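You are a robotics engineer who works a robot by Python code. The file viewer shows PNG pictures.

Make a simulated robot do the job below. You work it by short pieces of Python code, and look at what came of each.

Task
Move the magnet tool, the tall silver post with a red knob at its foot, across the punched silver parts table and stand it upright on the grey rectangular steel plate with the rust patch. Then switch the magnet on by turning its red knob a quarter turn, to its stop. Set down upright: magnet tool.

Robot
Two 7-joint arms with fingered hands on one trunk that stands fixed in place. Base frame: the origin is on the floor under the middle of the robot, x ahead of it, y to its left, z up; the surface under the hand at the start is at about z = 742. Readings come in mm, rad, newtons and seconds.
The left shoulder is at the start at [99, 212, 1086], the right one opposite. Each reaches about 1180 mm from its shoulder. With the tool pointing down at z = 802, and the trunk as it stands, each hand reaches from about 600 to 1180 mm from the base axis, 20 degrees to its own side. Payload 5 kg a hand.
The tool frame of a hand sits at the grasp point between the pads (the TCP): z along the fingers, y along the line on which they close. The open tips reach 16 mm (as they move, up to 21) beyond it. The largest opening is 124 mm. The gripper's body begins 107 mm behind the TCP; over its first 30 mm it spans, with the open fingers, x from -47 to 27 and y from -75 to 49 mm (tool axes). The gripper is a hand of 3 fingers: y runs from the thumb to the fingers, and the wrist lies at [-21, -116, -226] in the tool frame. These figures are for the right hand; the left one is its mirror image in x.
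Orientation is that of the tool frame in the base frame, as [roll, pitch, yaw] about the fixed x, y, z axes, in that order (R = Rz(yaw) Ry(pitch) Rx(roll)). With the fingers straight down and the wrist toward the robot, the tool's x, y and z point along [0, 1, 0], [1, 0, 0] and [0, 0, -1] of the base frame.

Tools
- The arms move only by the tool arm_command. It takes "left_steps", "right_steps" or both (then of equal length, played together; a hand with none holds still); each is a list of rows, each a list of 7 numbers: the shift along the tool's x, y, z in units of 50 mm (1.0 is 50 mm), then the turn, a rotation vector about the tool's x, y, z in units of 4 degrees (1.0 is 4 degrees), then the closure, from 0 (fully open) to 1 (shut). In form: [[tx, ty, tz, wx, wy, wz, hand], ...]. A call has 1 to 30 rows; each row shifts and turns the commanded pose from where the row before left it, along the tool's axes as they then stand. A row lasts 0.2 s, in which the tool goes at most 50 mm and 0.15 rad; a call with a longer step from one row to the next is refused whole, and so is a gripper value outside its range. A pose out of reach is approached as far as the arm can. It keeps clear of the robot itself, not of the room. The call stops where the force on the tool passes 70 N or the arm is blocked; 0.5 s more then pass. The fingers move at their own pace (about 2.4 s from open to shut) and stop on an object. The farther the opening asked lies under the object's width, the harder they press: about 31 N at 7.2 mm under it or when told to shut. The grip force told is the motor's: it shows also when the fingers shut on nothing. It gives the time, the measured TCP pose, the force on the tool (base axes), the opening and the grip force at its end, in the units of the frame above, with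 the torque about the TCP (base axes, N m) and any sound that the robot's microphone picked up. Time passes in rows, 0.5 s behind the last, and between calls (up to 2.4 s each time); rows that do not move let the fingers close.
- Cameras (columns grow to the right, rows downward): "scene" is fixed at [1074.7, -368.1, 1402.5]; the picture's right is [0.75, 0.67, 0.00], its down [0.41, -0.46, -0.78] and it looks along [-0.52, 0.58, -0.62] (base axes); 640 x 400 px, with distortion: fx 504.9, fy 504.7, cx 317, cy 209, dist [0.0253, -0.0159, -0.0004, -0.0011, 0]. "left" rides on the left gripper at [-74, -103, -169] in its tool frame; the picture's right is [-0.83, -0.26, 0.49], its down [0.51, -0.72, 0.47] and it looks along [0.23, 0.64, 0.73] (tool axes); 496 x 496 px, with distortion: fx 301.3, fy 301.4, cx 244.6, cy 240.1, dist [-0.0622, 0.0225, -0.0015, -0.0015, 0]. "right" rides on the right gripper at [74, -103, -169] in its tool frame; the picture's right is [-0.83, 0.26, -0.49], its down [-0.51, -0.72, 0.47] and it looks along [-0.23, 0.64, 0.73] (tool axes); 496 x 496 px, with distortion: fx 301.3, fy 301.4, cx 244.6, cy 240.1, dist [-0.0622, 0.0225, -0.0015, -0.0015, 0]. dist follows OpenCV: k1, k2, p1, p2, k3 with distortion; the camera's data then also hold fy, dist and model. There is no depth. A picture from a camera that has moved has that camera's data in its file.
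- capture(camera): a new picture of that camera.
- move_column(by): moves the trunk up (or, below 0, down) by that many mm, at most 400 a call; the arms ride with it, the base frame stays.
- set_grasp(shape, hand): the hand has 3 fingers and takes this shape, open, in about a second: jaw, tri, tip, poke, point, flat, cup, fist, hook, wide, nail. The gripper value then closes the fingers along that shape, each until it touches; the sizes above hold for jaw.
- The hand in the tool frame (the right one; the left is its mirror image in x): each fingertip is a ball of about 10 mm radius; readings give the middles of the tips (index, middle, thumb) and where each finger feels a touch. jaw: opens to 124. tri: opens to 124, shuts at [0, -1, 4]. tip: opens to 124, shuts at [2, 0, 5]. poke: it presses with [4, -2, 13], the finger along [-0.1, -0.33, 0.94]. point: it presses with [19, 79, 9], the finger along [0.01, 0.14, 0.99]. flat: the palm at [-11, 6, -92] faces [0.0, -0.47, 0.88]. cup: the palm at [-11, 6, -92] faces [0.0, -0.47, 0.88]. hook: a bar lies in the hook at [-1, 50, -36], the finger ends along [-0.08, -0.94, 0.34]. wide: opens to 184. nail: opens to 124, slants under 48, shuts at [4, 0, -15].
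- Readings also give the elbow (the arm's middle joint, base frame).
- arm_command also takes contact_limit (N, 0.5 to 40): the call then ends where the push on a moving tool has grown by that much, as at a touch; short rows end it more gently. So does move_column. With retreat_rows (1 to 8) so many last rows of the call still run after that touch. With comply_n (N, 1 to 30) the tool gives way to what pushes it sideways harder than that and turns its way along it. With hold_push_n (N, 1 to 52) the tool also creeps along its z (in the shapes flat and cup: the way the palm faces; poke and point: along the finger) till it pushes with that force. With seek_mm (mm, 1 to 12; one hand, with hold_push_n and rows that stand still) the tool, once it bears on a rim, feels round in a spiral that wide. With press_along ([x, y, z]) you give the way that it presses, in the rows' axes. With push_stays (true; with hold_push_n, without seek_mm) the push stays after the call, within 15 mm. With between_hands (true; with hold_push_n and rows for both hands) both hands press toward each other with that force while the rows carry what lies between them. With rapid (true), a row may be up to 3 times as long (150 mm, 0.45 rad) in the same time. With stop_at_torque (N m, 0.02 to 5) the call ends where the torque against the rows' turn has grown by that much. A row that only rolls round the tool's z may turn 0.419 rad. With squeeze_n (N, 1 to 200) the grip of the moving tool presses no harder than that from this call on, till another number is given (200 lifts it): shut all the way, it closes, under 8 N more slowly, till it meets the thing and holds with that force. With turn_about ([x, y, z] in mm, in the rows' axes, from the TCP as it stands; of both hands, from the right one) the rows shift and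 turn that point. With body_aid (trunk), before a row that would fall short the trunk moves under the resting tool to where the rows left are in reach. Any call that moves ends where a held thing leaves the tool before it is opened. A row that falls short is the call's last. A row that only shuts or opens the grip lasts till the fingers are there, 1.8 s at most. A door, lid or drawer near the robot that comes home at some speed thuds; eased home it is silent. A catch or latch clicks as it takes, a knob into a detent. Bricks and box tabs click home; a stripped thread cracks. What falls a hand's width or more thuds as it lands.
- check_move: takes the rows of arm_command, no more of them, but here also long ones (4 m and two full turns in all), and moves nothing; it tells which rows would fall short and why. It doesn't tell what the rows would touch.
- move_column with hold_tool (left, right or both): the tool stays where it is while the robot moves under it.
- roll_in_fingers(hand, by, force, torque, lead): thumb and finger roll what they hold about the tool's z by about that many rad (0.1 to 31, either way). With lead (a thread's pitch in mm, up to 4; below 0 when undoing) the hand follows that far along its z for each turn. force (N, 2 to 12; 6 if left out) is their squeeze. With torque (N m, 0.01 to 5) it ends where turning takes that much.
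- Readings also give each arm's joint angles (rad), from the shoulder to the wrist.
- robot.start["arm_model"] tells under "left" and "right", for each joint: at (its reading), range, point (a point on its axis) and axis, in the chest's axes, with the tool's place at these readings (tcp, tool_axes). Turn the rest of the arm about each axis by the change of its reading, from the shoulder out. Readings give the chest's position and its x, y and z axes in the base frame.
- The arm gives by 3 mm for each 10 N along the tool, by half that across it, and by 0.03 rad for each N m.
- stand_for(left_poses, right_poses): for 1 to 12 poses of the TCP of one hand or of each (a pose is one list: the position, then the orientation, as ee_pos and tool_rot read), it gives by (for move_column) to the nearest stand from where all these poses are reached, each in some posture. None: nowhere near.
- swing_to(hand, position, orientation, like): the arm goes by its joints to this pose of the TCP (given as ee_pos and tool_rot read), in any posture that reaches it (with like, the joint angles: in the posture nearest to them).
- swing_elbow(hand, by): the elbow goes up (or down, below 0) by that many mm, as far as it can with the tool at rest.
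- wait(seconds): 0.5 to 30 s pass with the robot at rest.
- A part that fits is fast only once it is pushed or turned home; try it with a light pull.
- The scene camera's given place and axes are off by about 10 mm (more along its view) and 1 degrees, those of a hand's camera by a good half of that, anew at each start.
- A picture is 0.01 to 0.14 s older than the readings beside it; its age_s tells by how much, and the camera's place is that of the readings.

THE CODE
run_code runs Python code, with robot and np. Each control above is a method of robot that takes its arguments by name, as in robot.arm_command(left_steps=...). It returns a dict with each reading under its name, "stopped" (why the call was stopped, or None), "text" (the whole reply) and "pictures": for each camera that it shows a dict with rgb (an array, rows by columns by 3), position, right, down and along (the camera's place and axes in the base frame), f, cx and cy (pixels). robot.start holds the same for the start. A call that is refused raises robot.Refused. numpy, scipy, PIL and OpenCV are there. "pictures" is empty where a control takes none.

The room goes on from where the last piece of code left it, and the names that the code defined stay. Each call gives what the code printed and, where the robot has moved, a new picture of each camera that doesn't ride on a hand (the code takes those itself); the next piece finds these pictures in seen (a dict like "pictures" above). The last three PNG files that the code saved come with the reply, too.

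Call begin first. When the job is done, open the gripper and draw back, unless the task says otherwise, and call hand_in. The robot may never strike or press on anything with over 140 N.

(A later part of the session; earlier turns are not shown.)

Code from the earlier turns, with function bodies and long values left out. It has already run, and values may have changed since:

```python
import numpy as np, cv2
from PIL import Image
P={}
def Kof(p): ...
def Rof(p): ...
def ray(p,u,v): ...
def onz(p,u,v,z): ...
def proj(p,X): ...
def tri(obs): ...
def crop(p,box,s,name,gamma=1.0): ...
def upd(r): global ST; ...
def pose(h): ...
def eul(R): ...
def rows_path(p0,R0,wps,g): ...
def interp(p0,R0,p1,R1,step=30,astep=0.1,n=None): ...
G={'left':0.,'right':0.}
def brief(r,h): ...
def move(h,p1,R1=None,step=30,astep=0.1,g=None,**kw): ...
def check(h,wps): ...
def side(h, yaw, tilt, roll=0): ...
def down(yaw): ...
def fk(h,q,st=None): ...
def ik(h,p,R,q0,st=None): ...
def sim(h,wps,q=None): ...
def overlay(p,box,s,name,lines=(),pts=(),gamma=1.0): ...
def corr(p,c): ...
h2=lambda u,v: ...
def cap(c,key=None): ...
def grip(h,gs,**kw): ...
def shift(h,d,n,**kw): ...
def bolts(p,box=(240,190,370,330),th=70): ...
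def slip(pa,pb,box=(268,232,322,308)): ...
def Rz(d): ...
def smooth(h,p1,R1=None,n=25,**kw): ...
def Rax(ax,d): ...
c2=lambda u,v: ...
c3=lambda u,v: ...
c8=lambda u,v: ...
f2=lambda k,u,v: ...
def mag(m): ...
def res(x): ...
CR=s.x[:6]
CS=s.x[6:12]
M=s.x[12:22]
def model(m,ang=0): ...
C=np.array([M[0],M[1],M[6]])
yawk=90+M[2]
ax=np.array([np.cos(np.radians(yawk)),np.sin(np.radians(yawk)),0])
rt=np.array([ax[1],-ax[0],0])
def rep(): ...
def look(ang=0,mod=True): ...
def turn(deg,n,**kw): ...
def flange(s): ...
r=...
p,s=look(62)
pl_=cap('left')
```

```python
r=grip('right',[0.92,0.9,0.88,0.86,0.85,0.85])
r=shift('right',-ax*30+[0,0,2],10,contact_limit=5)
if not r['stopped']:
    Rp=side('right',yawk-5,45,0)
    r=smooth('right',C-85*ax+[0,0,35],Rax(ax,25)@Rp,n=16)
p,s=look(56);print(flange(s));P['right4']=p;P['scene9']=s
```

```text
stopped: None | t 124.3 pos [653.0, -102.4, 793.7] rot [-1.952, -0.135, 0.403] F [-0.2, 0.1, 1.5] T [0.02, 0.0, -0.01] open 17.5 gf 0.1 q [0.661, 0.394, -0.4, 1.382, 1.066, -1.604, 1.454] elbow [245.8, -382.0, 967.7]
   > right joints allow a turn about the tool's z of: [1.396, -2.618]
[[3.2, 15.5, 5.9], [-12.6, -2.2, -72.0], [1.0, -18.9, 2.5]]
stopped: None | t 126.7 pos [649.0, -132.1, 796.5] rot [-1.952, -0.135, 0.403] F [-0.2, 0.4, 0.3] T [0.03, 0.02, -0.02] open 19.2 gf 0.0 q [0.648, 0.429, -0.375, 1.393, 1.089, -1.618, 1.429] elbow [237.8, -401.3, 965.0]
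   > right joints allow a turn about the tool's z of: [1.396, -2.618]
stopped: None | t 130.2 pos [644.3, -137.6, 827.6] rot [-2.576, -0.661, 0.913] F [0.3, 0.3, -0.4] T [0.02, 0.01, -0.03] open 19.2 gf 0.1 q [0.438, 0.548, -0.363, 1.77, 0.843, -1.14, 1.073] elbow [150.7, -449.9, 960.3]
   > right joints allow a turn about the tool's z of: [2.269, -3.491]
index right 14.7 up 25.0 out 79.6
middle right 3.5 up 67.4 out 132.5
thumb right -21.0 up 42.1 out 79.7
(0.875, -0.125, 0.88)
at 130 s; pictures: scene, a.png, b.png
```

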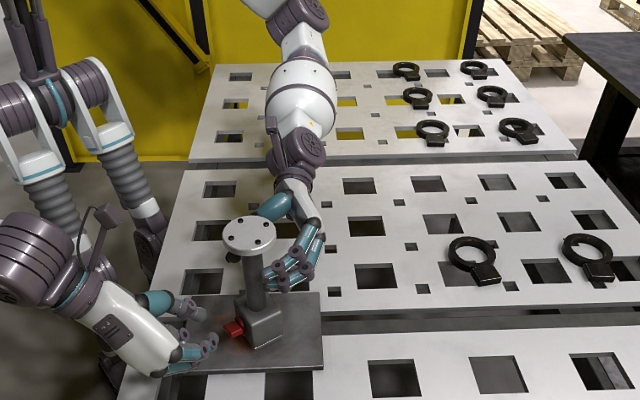

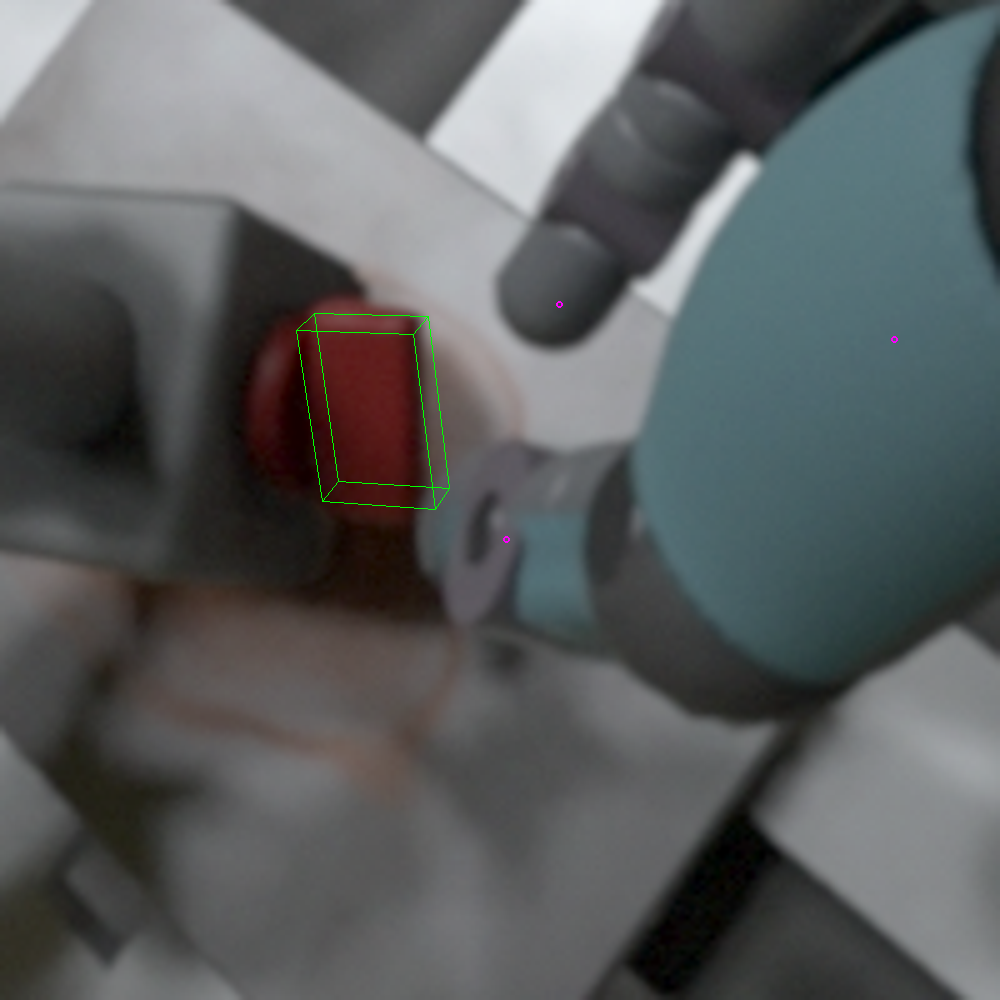

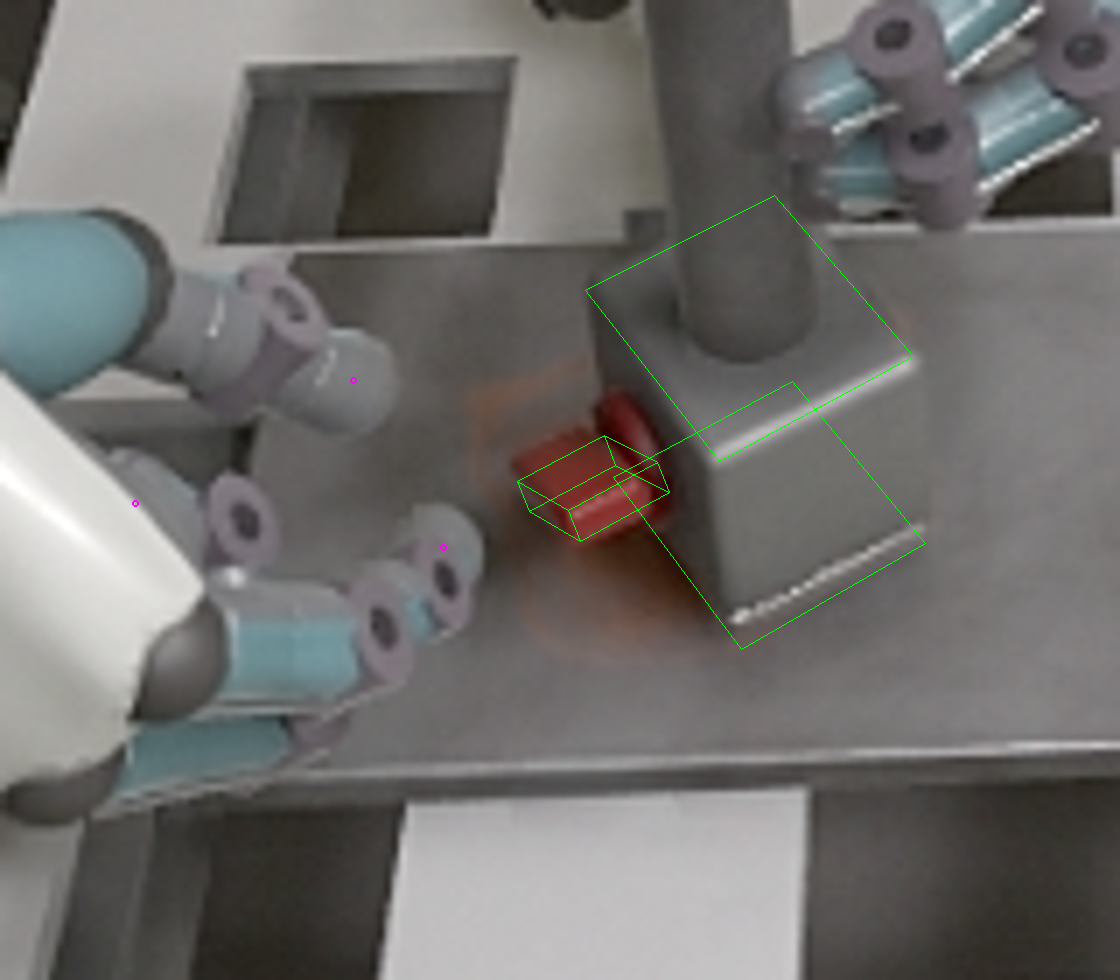

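```python
def tipto(right,up,out,n,**kw):
    p,R=pose('right');t=p+R@TIP
    return shift('right',C+rt*right+[0,0,up]-ax*out-t,n,**kw)
TIP=np.array([2.5,17.5,5.0])
r=tipto(4,30,62,6,contact_limit=4)
r=tipto(4,27,44,8,contact_limit=3)
p,s=look(60)
```

```text
stopped: None | t 131.8 pos [639.4, -120.4, 829.7] rot [-2.574, -0.661, 0.912] F [-0.1, 0.2, -0.9] T [0.02, 0.01, 0.01] open 19.2 gf 0.1 q [0.436, 0.529, -0.377, 1.794, 0.808, -1.152, 1.105] elbow [149.7, -442.8, 953.4]
   > right joints allow a turn about the tool's z of: [2.094, -3.665]
stopped: None | t 133.8 pos [642.3, -100.8, 829.3] rot [-2.574, -0.661, 0.914] F [-0.4, -0.1, 0.3] T [0.03, 0.0, -0.01] open 19.2 gf 0.1 q [0.45, 0.499, -0.398, 1.789, 0.777, -1.159, 1.126] elbow [157.2, -430.1, 948.5]
   > right joints allow a turn about the tool's z of: [2.094, -3.665]
index right 5.6 up 26.7 out 43.8
middle right -5.5 up 69.0 out 96.8
thumb right -30.1 up 43.8 out 44.0
at 134 s; pictures: scene, a.png, b.png
```

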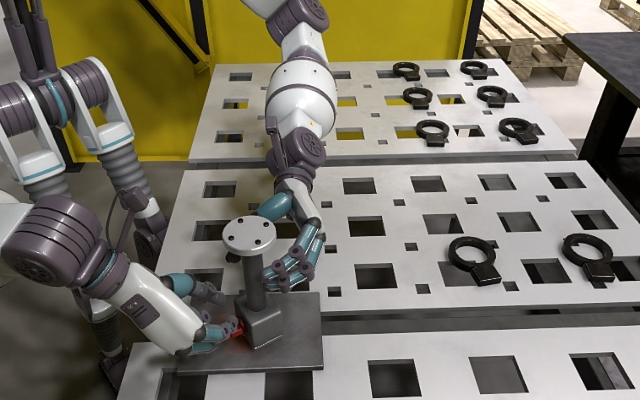

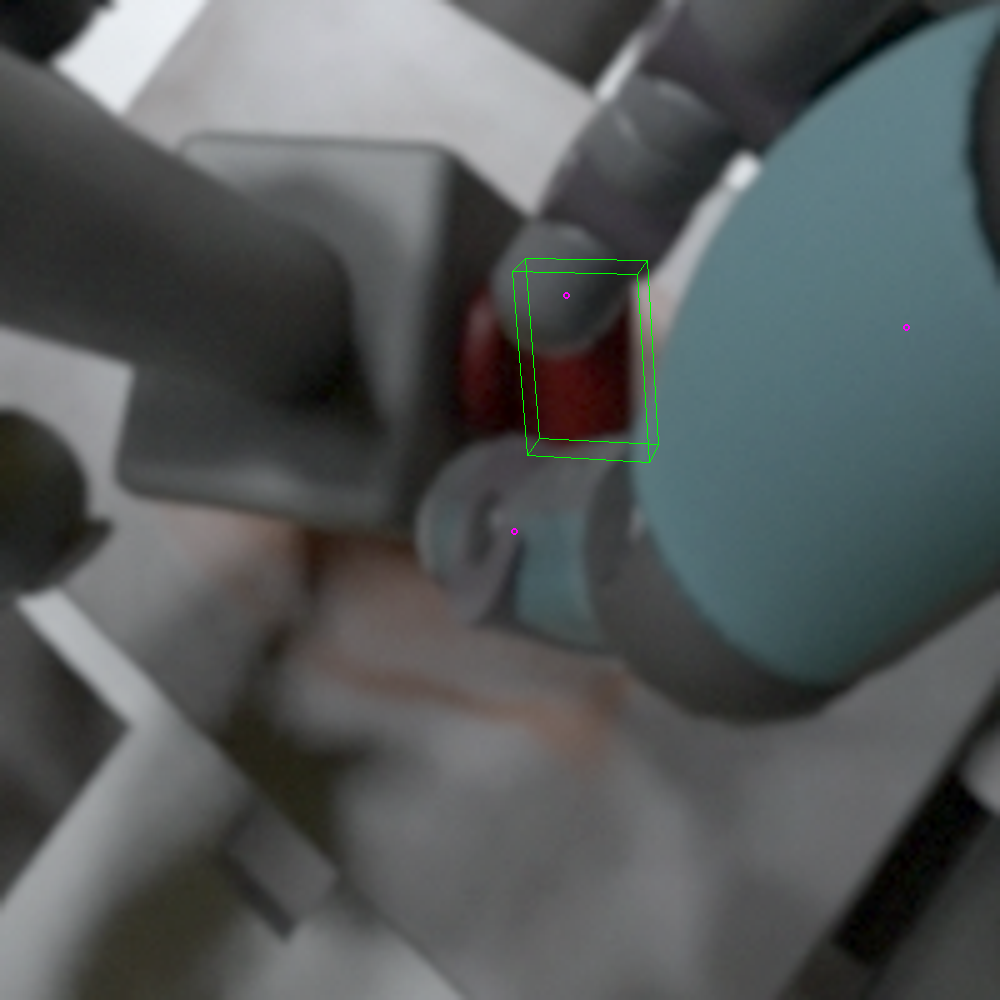

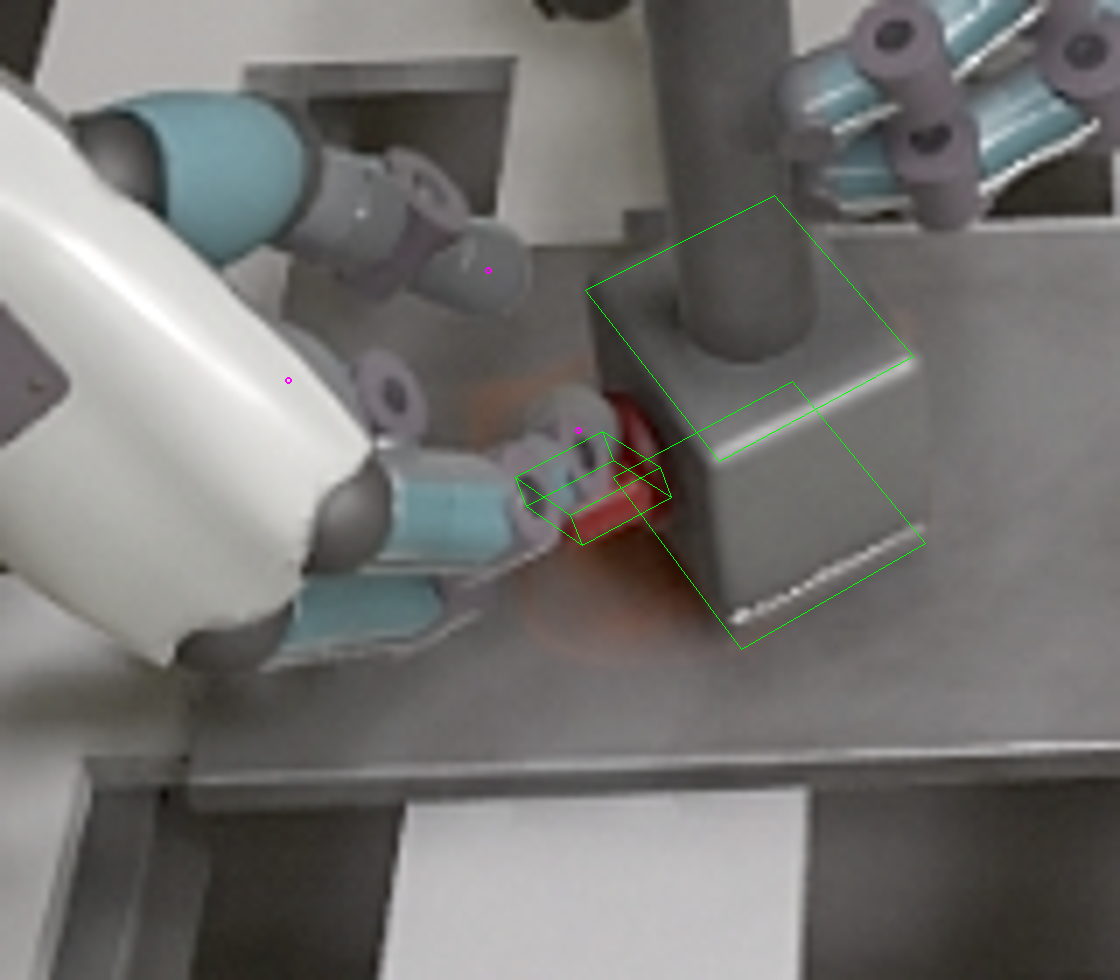

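```python
def sh(dr,du,do=0,n=2,**kw):
    p0,R0=pose('right');d=rt*dr+np.array([0,0,du])-ax*do;t=R0.T@d/50/n
    r=upd(robot.arm_command(right_steps=[[*map(float,t),0,0,0,G['right']]]*n,**kw));st=r['stopped']
    ex=[l for l in r['text'].split('\n') if 'sound' in l or 'click' in l or 'hear' in l]
    r=upd(robot.wait(seconds=0.5));p,R=pose('right');x=p+R@np.array(r['right_fingertips'][0])-C
    print('tip r %.1f u %.1f o %.1f'%(x@rt,x[2],-x@ax),'F',r['right_force'],r.get('right_touch'),st,ex);return r
for dr,du in [(0,-3),(0,-2.5),(1,-2),(2,-1.5),(2,-1.5),(1.5,-1.5),(1,-1.5)]:
    r=sh(dr,du,contact_limit=9)
    if np.linalg.norm(r['right_force'])>10: break
p,s=look(85);print(flange(s))
```

```text
tip r 6.3 u 23.1 o 44.6 F [-0.3, 0.1, -0.3] None None []
tip r 6.3 u 21.5 o 43.2 F [0.2, 0.6, -0.4] None None []
tip r 5.3 u 20.6 o 43.5 F [-0.3, 0.0, 1.2] [[-5.4, 26.8, 8.7], None, None] None []
tip r 8.4 u 19.1 o 44.1 F [-2.2, 0.5, 3.1] [[-5.0, 27.2, 8.0], None, None] None []
tip r 9.4 u 17.6 o 44.3 F [-2.5, 0.5, 3.2] [[-5.0, 22.2, 12.2], None, None] None []
tip r 10.0 u 17.0 o 43.8 F [-2.1, 0.1, 5.5] [[-4.9, 19.2, 15.0], None, None] None []
tip r 12.1 u 15.7 o 44.9 F [0.7, -0.7, 6.8] [[-4.8, 20.7, 14.9], None, None] None ['heard: click']
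index right 12.1 up 15.7 out 44.9
middle right 0.9 up 57.0 out 97.0
thumb right -23.4 up 31.9 out 44.1
(0.875, -0.125, 0.88)
at 143 s; pictures: scene, a.png, b.png
```

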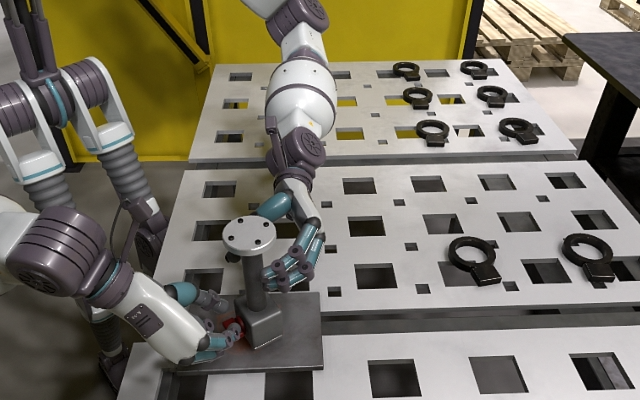

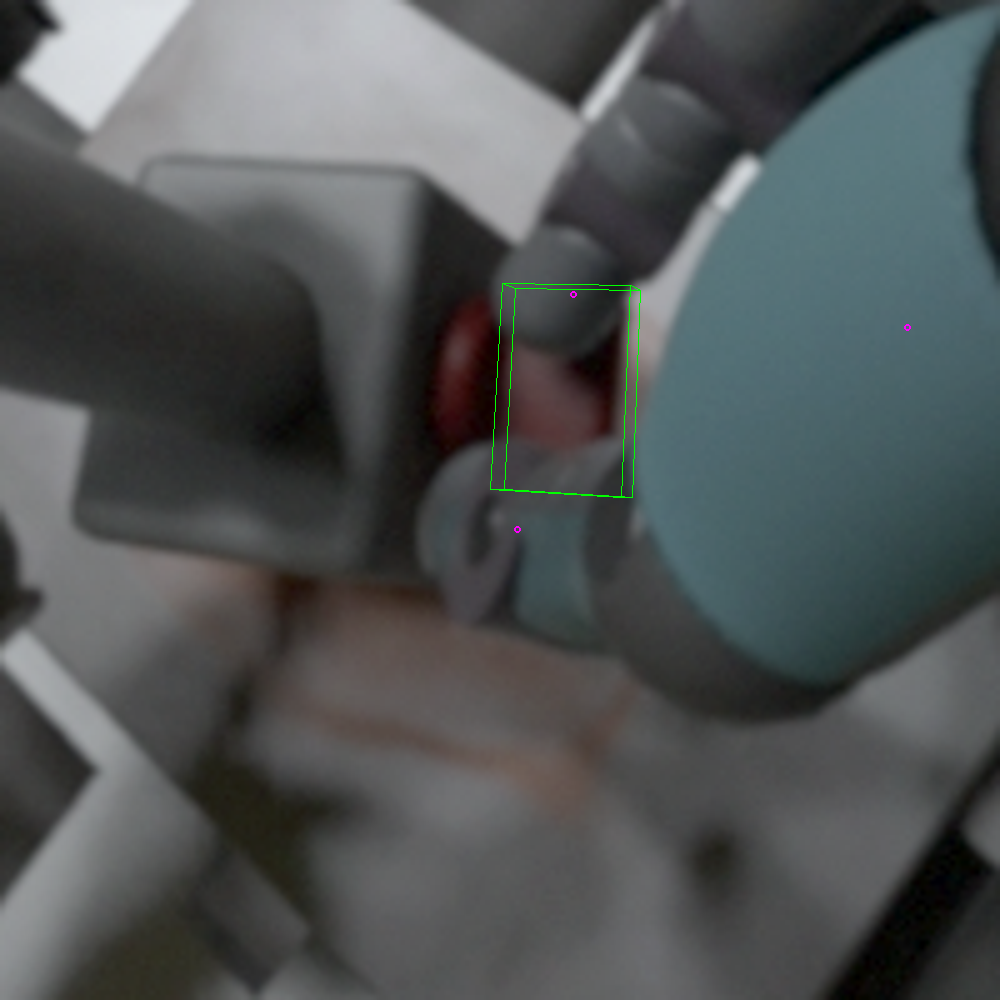

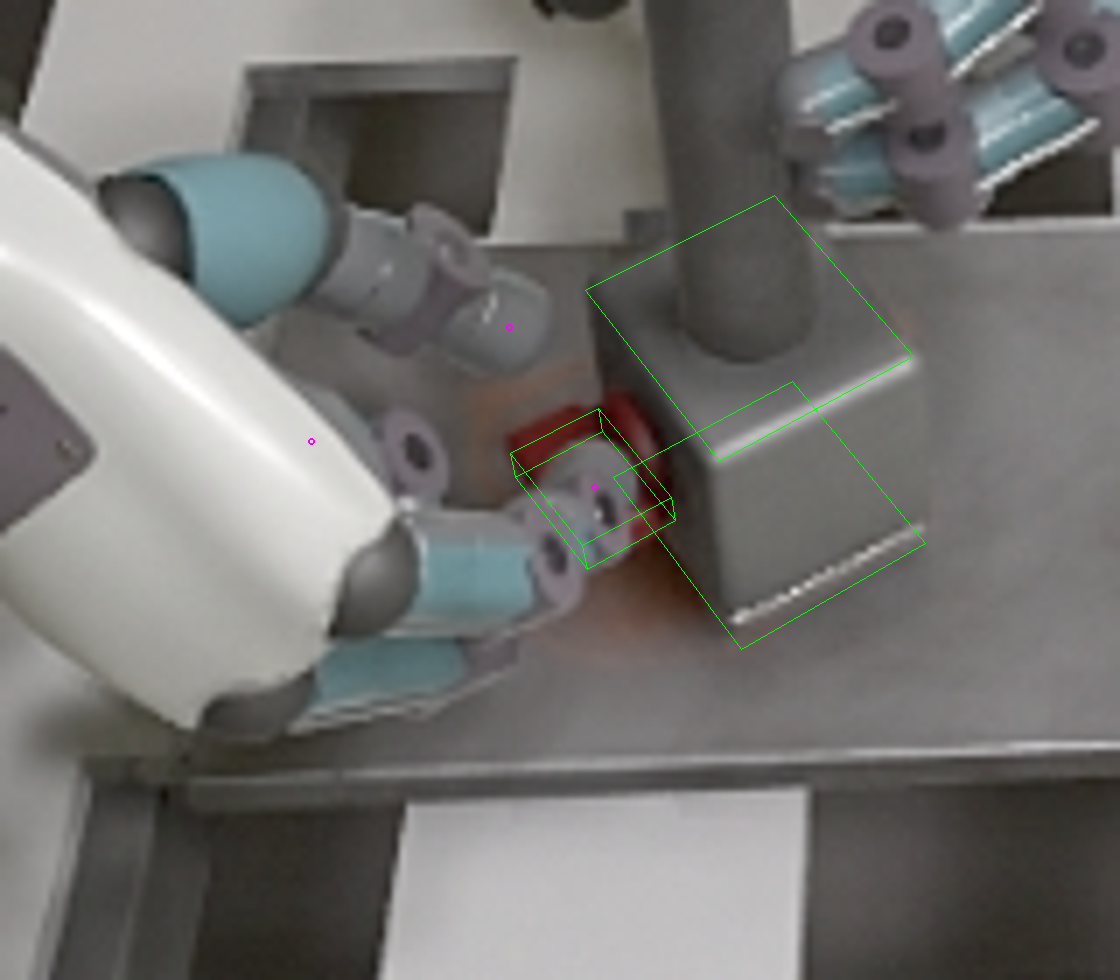

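```python
for i in range(8):
    r=sh(0.3,-1.0,contact_limit=8)
    if np.linalg.norm(r['right_force'])>14: break
p,s=look(90);print(flange(s))
```

```text
tip r 12.1 u 16.2 o 44.0 F [-1.3, -1.3, 7.9] [[-5.2, 18.7, 14.7], None, None] None []
tip r 13.5 u 14.7 o 44.5 F [-2.0, -1.0, 8.1] [[-5.1, 18.6, 14.7], None, None] None []
tip r 11.5 u 15.4 o 43.4 F [-2.0, -1.3, 12.1] [[-5.0, 19.3, 15.0], None, None] None []
tip r 12.9 u 14.0 o 44.3 F [-2.8, 0.3, 12.7] [[-4.4, 19.7, 14.5], None, None] None []
tip r 11.6 u 14.7 o 44.9 F [-4.9, -1.6, 14.7] [[-5.2, 19.6, 15.8], None, None] None []
index right 11.6 up 14.7 out 44.9
middle right 1.7 up 56.2 out 97.3
thumb right -22.7 up 31.0 out 44.5
(0.875, -0.125, 0.89)
at 150 s; pictures: scene, a.png, b.png
```

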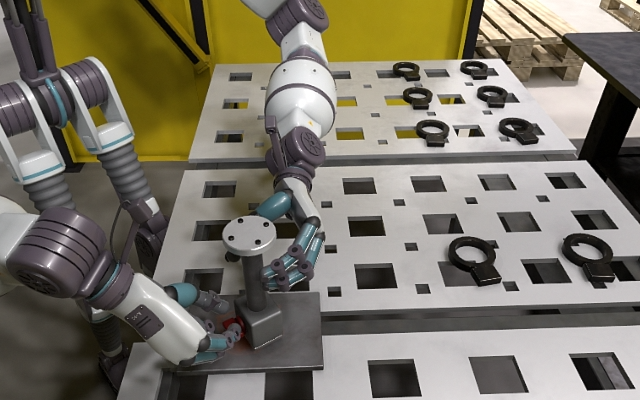

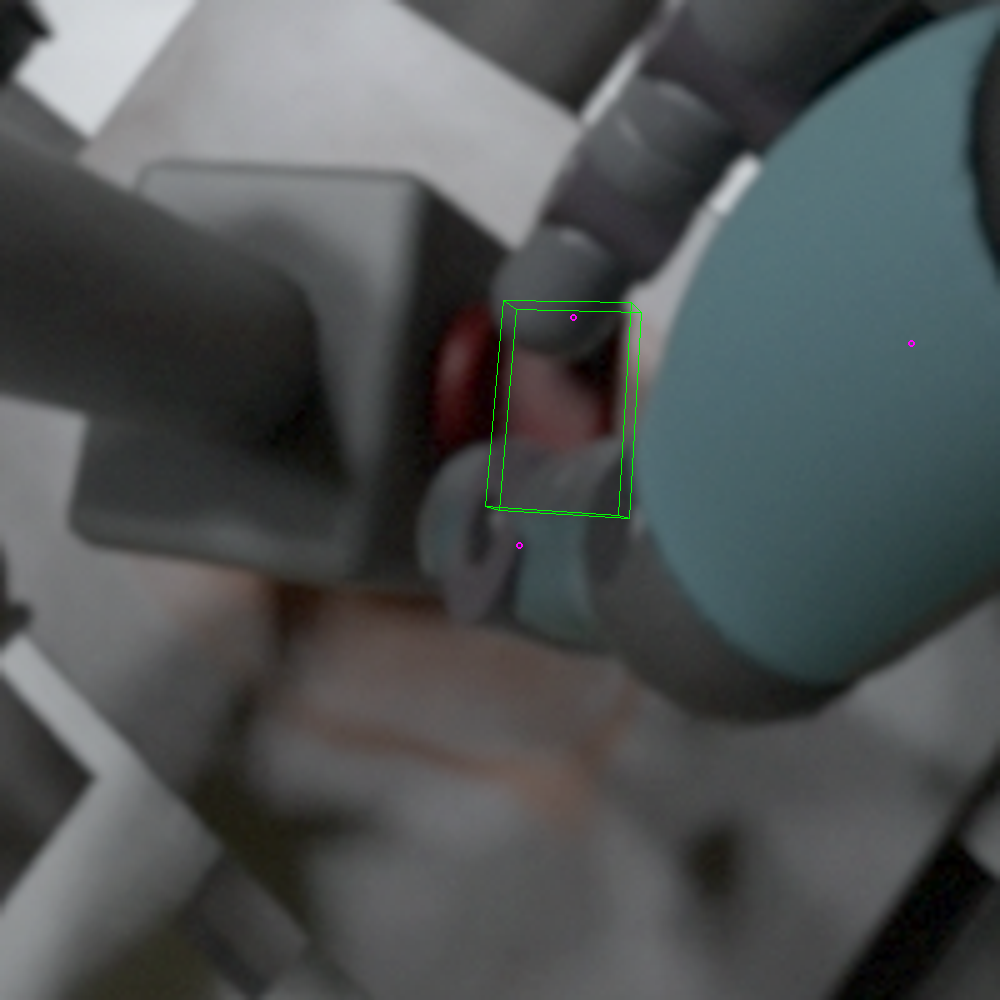

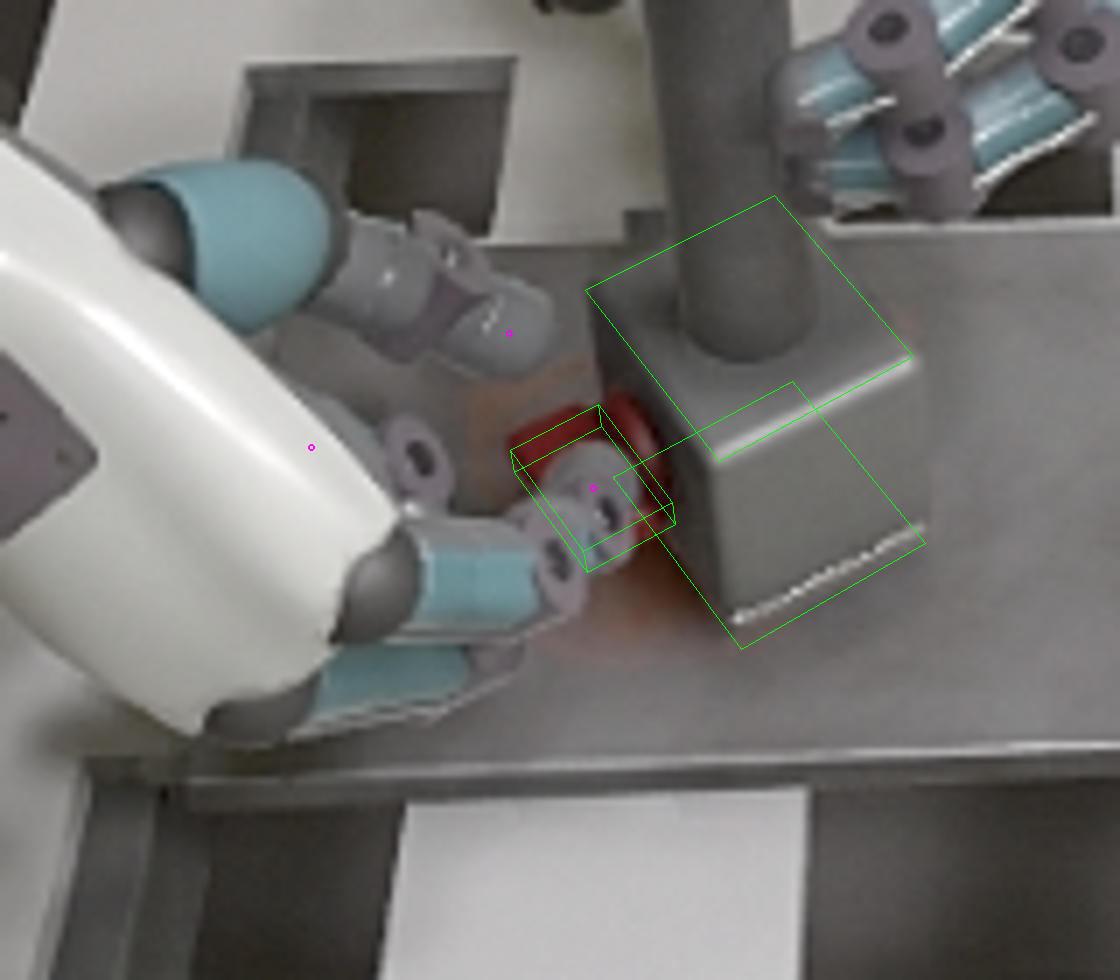

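```python
r=shift('right',-rt*2+[0,0,16],8)
r=shift('right',-ax*45+[0,0,10],8)
r=smooth('right',C-170*ax+rt*35+[0,0,35],side('right',yawk+20,18),n=18)
p=cap('right','right5');s=cap('scene','scene10');print(flange(s))
M2=M.copy();M2[0]+=1;M2[1]+=0.8;M2[2]-=2.5;M2[7]=17.5
u=proj(corr(p,CR),C-40*ax)[0].astype(int);print(u)
crop(p,(u[0]-60,u[1]-60,u[0]+60,u[1]+60),9,'a.png',0.6)
overlay(corr(p,CR),(u[0]-60,u[1]-60,u[0]+60,u[1]+60),9,'c.png',model(M2,90)[:4],[],0.6)
overlay(corr(s,CS),(200,280,300,370),11,'b.png',model(M2,90)[2:-2],[],0.7)
```

```text
stopped: None | t 152.1 pos [647.5, -103.0, 826.8] rot [-2.576, -0.661, 0.914] F [0.3, 0.2, -0.7] T [0.0, 0.03, -0.02] open 21.4 gf 0.1 q [0.459, 0.496, -0.396, 1.772, 0.78, -1.155, 1.114] elbow [158.7, -428.2, 949.3]
   > right joints allow a turn about the tool's z of: [2.094, -3.665]
stopped: None | t 154.0 pos [639.4, -146.0, 835.9] rot [-2.576, -0.661, 0.913] F [1.0, 0.2, 0.3] T [-0.01, -0.01, -0.01] open 21.4 gf 0.1 q [0.429, 0.56, -0.346, 1.796, 0.852, -1.157, 1.079] elbow [141.5, -454.8, 960.5]
   > right joints allow a turn about the tool's z of: [2.094, -3.665]
stopped: None | t 157.7 pos [664.2, -229.2, 828.5] rot [-3.129, -1.253, 1.711] F [-0.1, -0.2, 0.3] T [0.0, 0.0, -0.03] open 21.4 gf 0.1 q [0.424, 0.475, -0.089, 1.297, 1.808, -1.096, -0.152] elbow [145.3, -428.1, 942.7]
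   > right joints allow a turn about the tool's z of: [2.793, -1.222]
(0.875, -0.125, 0.89)
[183 327]
at 158 s; pictures: scene, a.png, c.png, b.png
```

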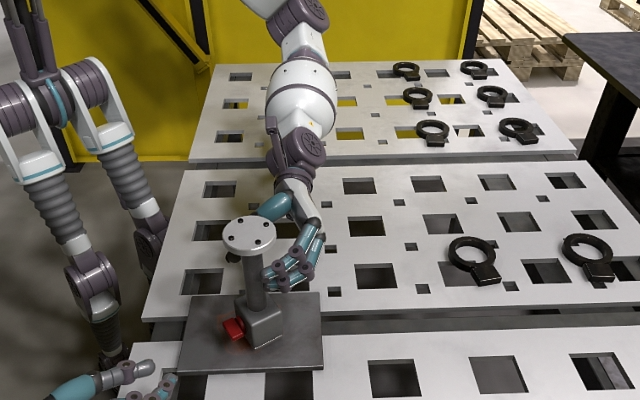

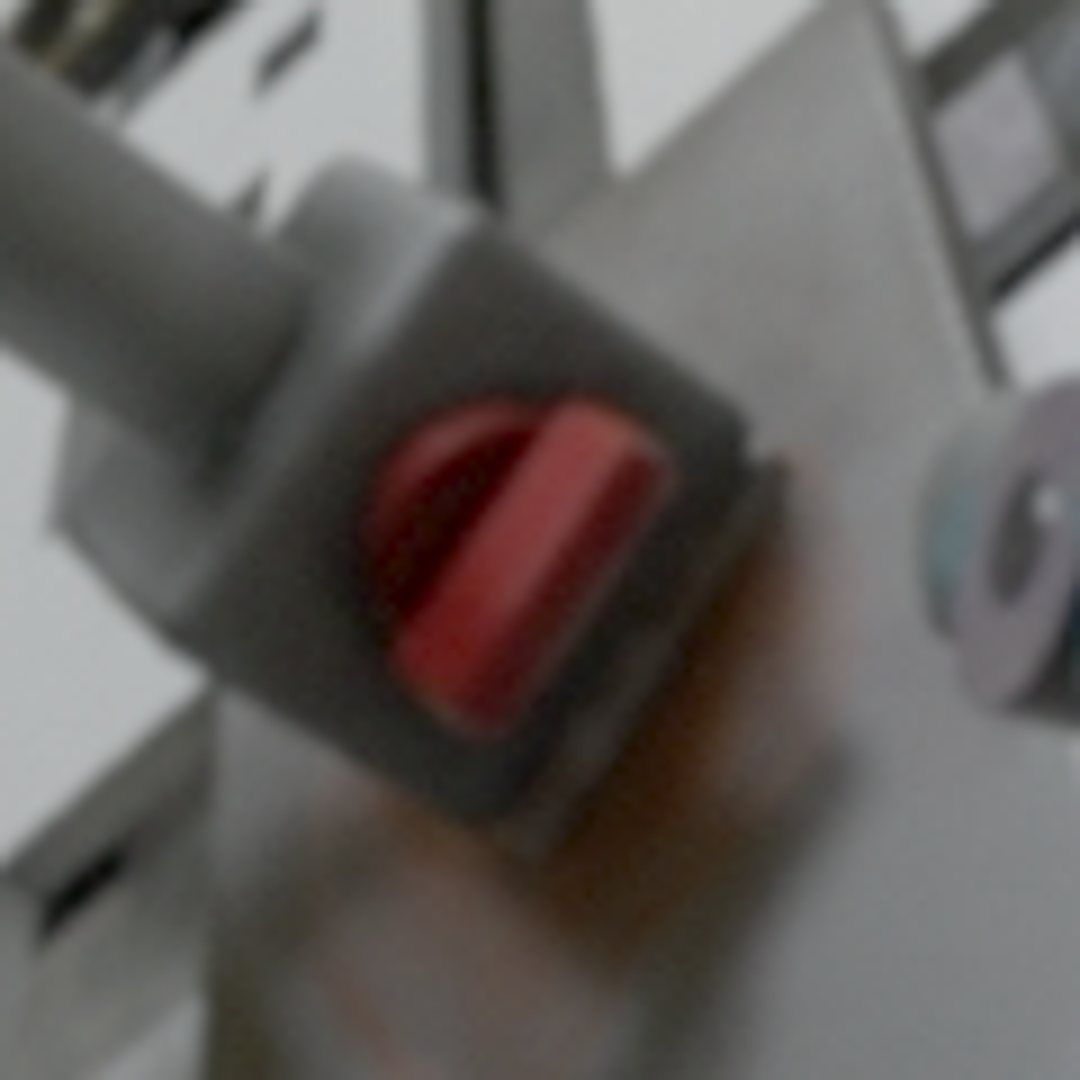

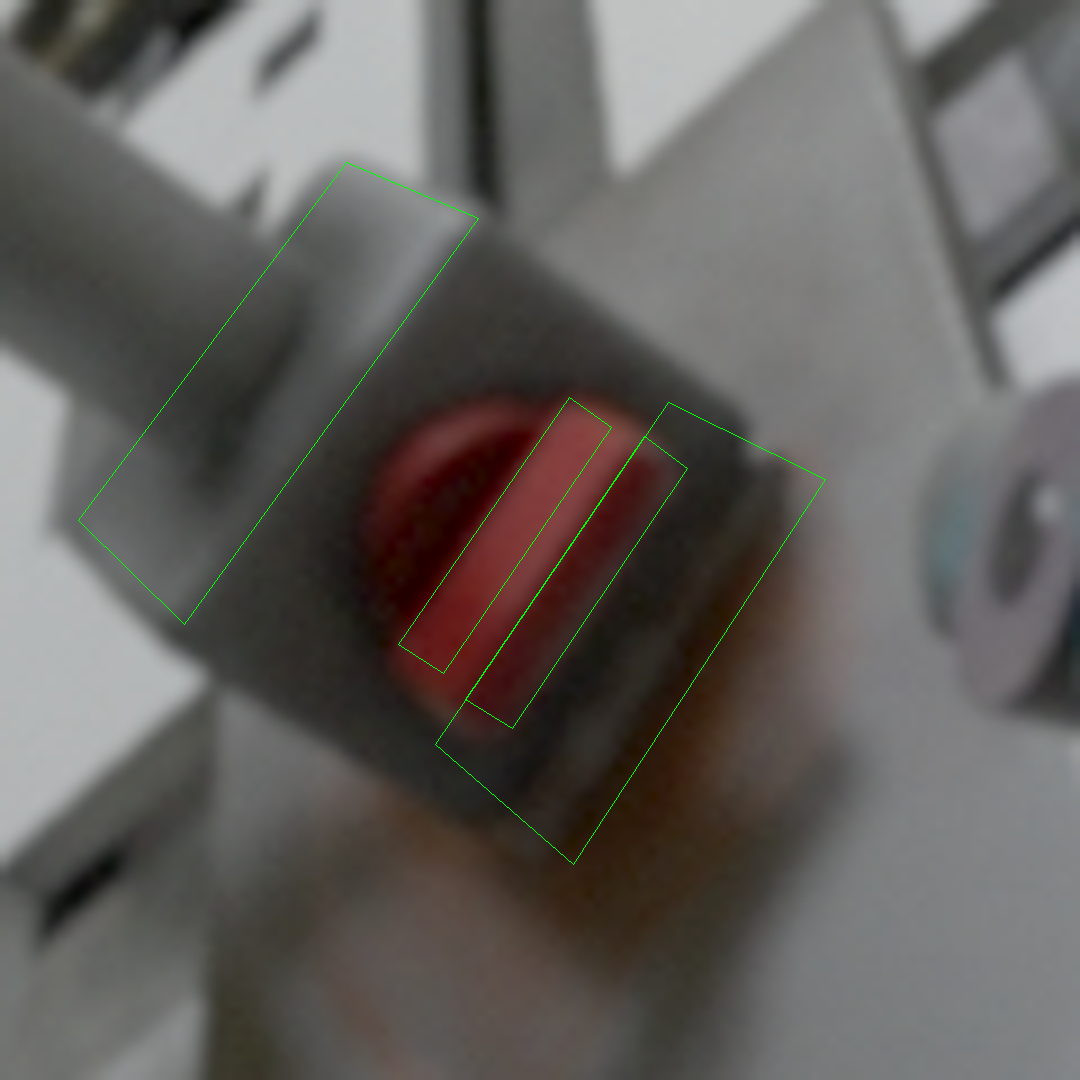

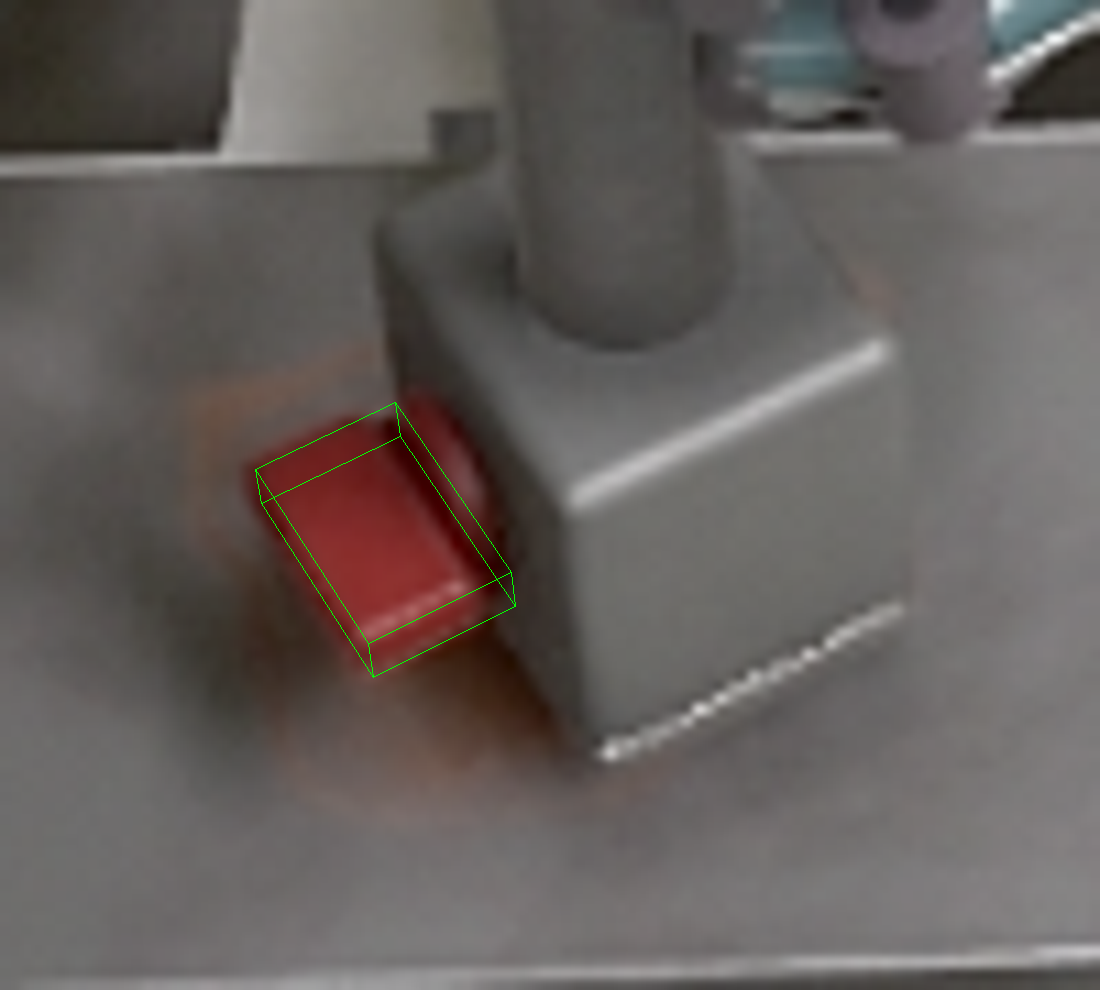

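```python
r=grip('left',[0.45,0.25,0.1,0,0])
p,R=pose('left');d=-R[:,2];d[2]=0;d/=np.linalg.norm(d)
r=shift('left',d*110,14,contact_limit=5)
if not r['stopped']:
    r=smooth('left',pose('left')[0]+[0,120,130],n=14)
r=smooth('right',[640,-330,1000],side('right',75,35),n=18)
r=grip('right',[0.4,0,0],squeeze_n=200)
r=upd(robot.wait(seconds=2))
s=cap('scene','scene11');print(flange(s))
im=Image.fromarray(s['rgb']);im.resize((1280,800),Image.LANCZOS).save('a.png')
a=cv2.absdiff(s['rgb'],P['scene1']['rgb']);Image.fromarray(np.clip(a.astype(int)*3,0,255).astype(np.uint8)).resize((1280,800)).save('b.png')
overlay(corr(s,CS),(160,200,340,390),5,'c.png',[model(M2,90)[-1]],[],0.8)
```

```text
stopped: None | t 161.1 pos [661.9, -51.4, 898.9] rot [3.129, 1.365, 1.613] F [0.5, 0.5, -0.3] T [-0.01, 0.02, -0.02] open 122.1 gf 0.0 q [0.731, 0.661, -1.065, 1.681, -0.023, -0.01, 2.239] elbow [236.2, 481.4, 1016.9]
   > left joints allow a turn about the tool's z of: [6.283, -3.316]
[[-9.0, 67.1, 6.0], [14.9, 70.9, 5.0], [0.0, -72.4, 2.1]]
stopped: None | t 166.0 pos [655.9, 59.4, 901.4] rot [3.129, 1.365, 1.613] F [-0.4, 0.0, -0.1] T [0.03, -0.02, 0.0] open 122.1 gf 0.0 q [0.709, 0.838, -1.044, 1.691, 0.047, 0.141, 2.243] elbow [202.8, 544.6, 1060.7]
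   > left joints allow a turn about the tool's z of: [5.934, -1.047]
stopped: None | t 169.2 pos [654.7, 179.9, 1029.4] rot [3.13, 1.363, 1.613] F [0.6, -0.2, -0.8] T [-0.04, -0.02, 0.01] open 122.1 gf 0.0 q [0.89, 1.147, -1.122, 1.841, 0.096, 0.215, 2.44] elbow [179.1, 634.0, 1191.0]
   > left joints allow a turn about the tool's z of: [6.283, -0.698]
stopped: None | t 173.2 pos [638.7, -330.8, 999.8] rot [-3.141, -0.968, 1.304] F [0.7, 0.7, -0.6] T [-0.03, 0.02, 0.0] open 21.4 gf 0.1 q [0.171, 0.805, 0.068, 1.929, 1.276, -0.794, 0.698] elbow [46.2, -557.1, 1027.1]
   > right joints allow a turn about the tool's z of: [2.443, -3.316]
stopped: None | t 179.7 pos [638.9, -330.9, 999.6] rot [-3.141, -0.968, 1.304] F [-0.4, -0.3, 0.3] T [0.0, -0.02, 0.0] open 112.3 gf 0.0 q [0.171, 0.805, 0.068, 1.929, 1.278, -0.794, 0.696] elbow [46.2, -557.1, 1027.1]
   > right joints allow a turn about the tool's z of: [2.443, -3.316]
[[0.1, 66.4, 4.7], [-13.1, -4.5, -56.8], [0.1, -72.1, 1.9]]
(0.875, -0.125, 0.87)
at 182 s; pictures: scene, a.png, b.png, c.png
```

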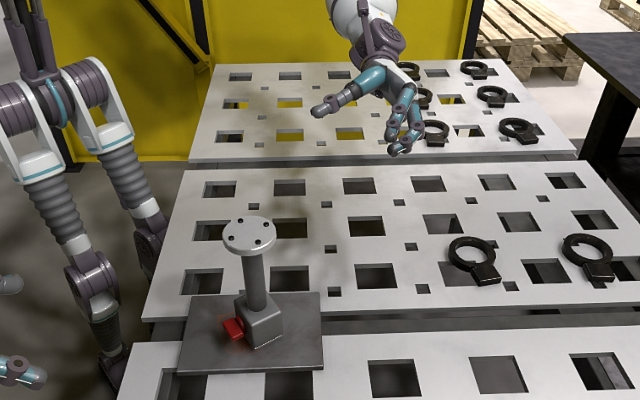

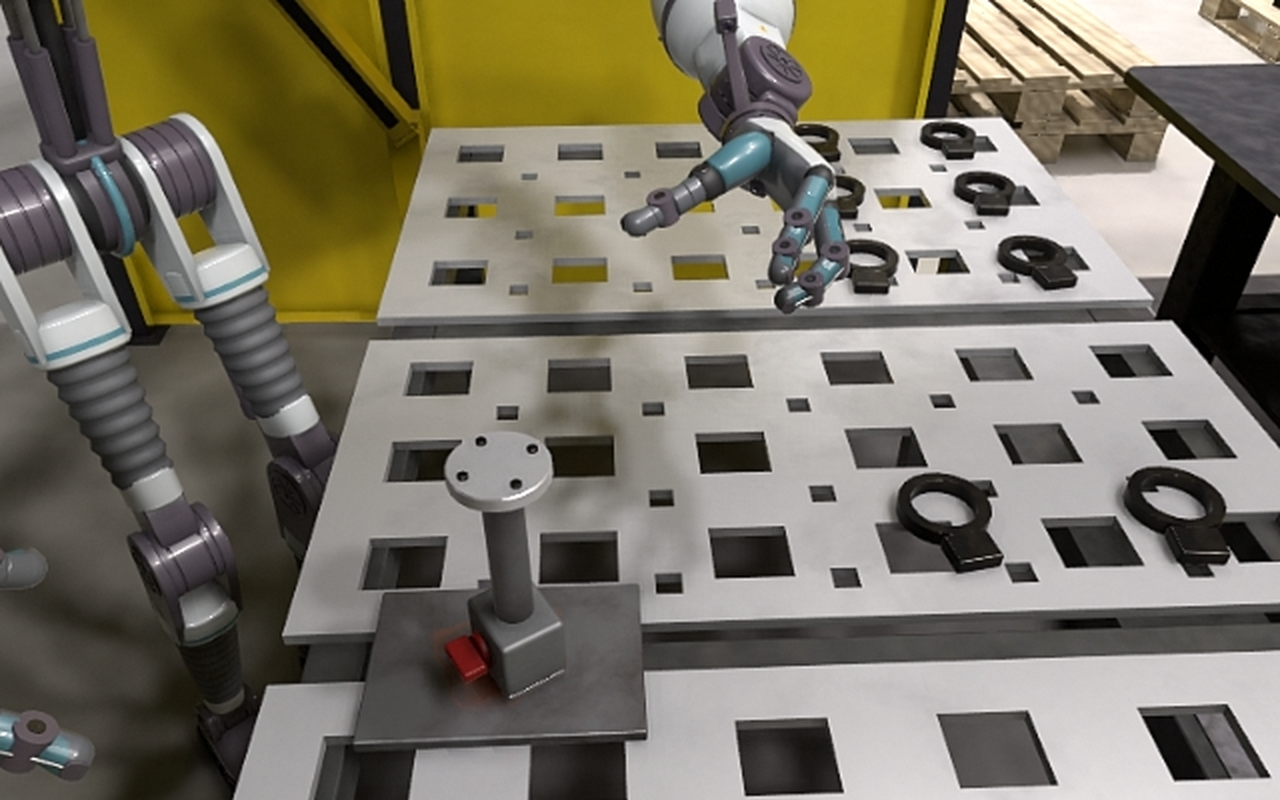

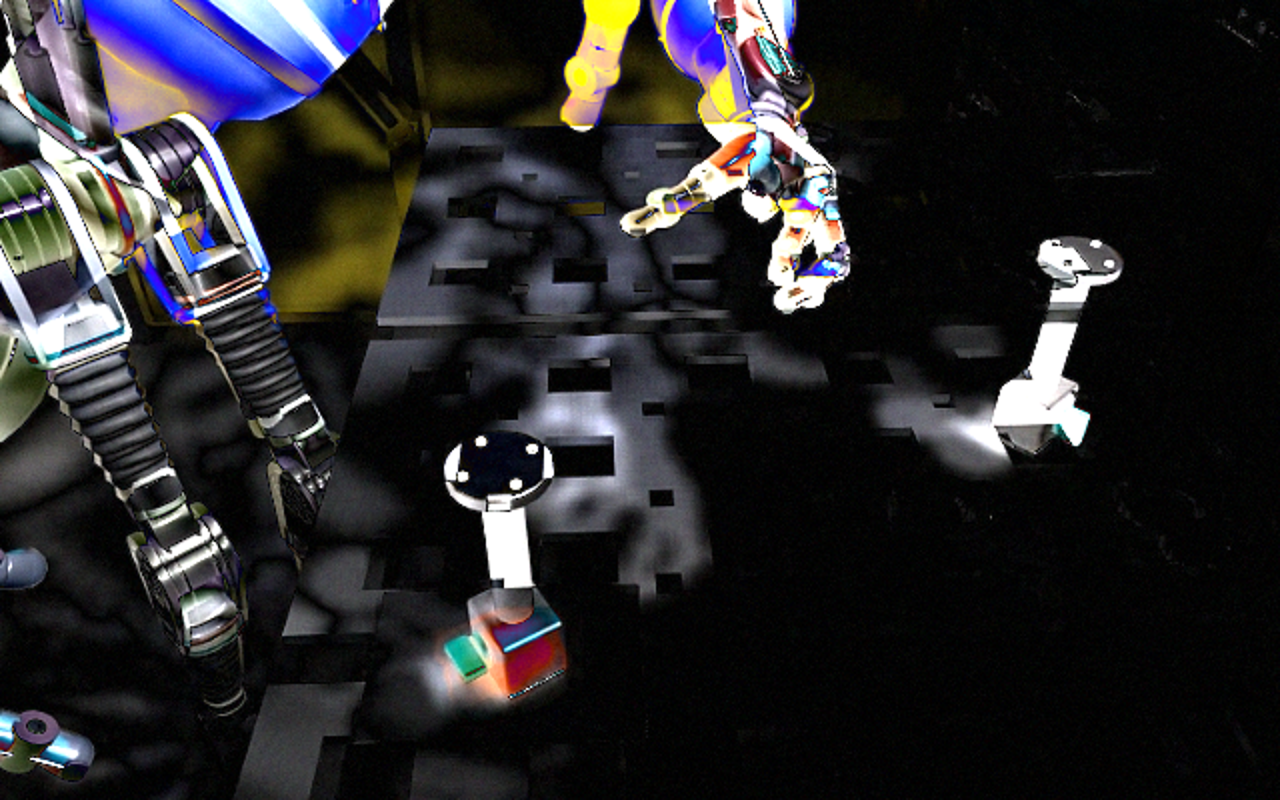

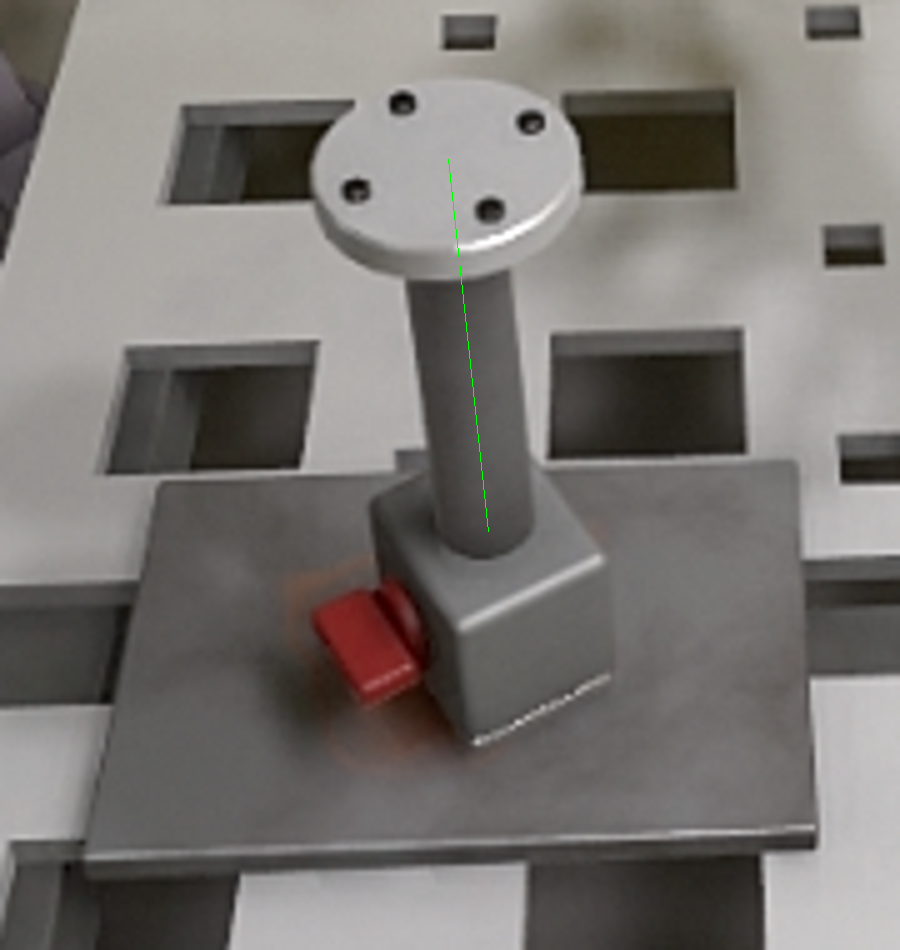

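Request:
hand_in()

```text
Handed in.
```

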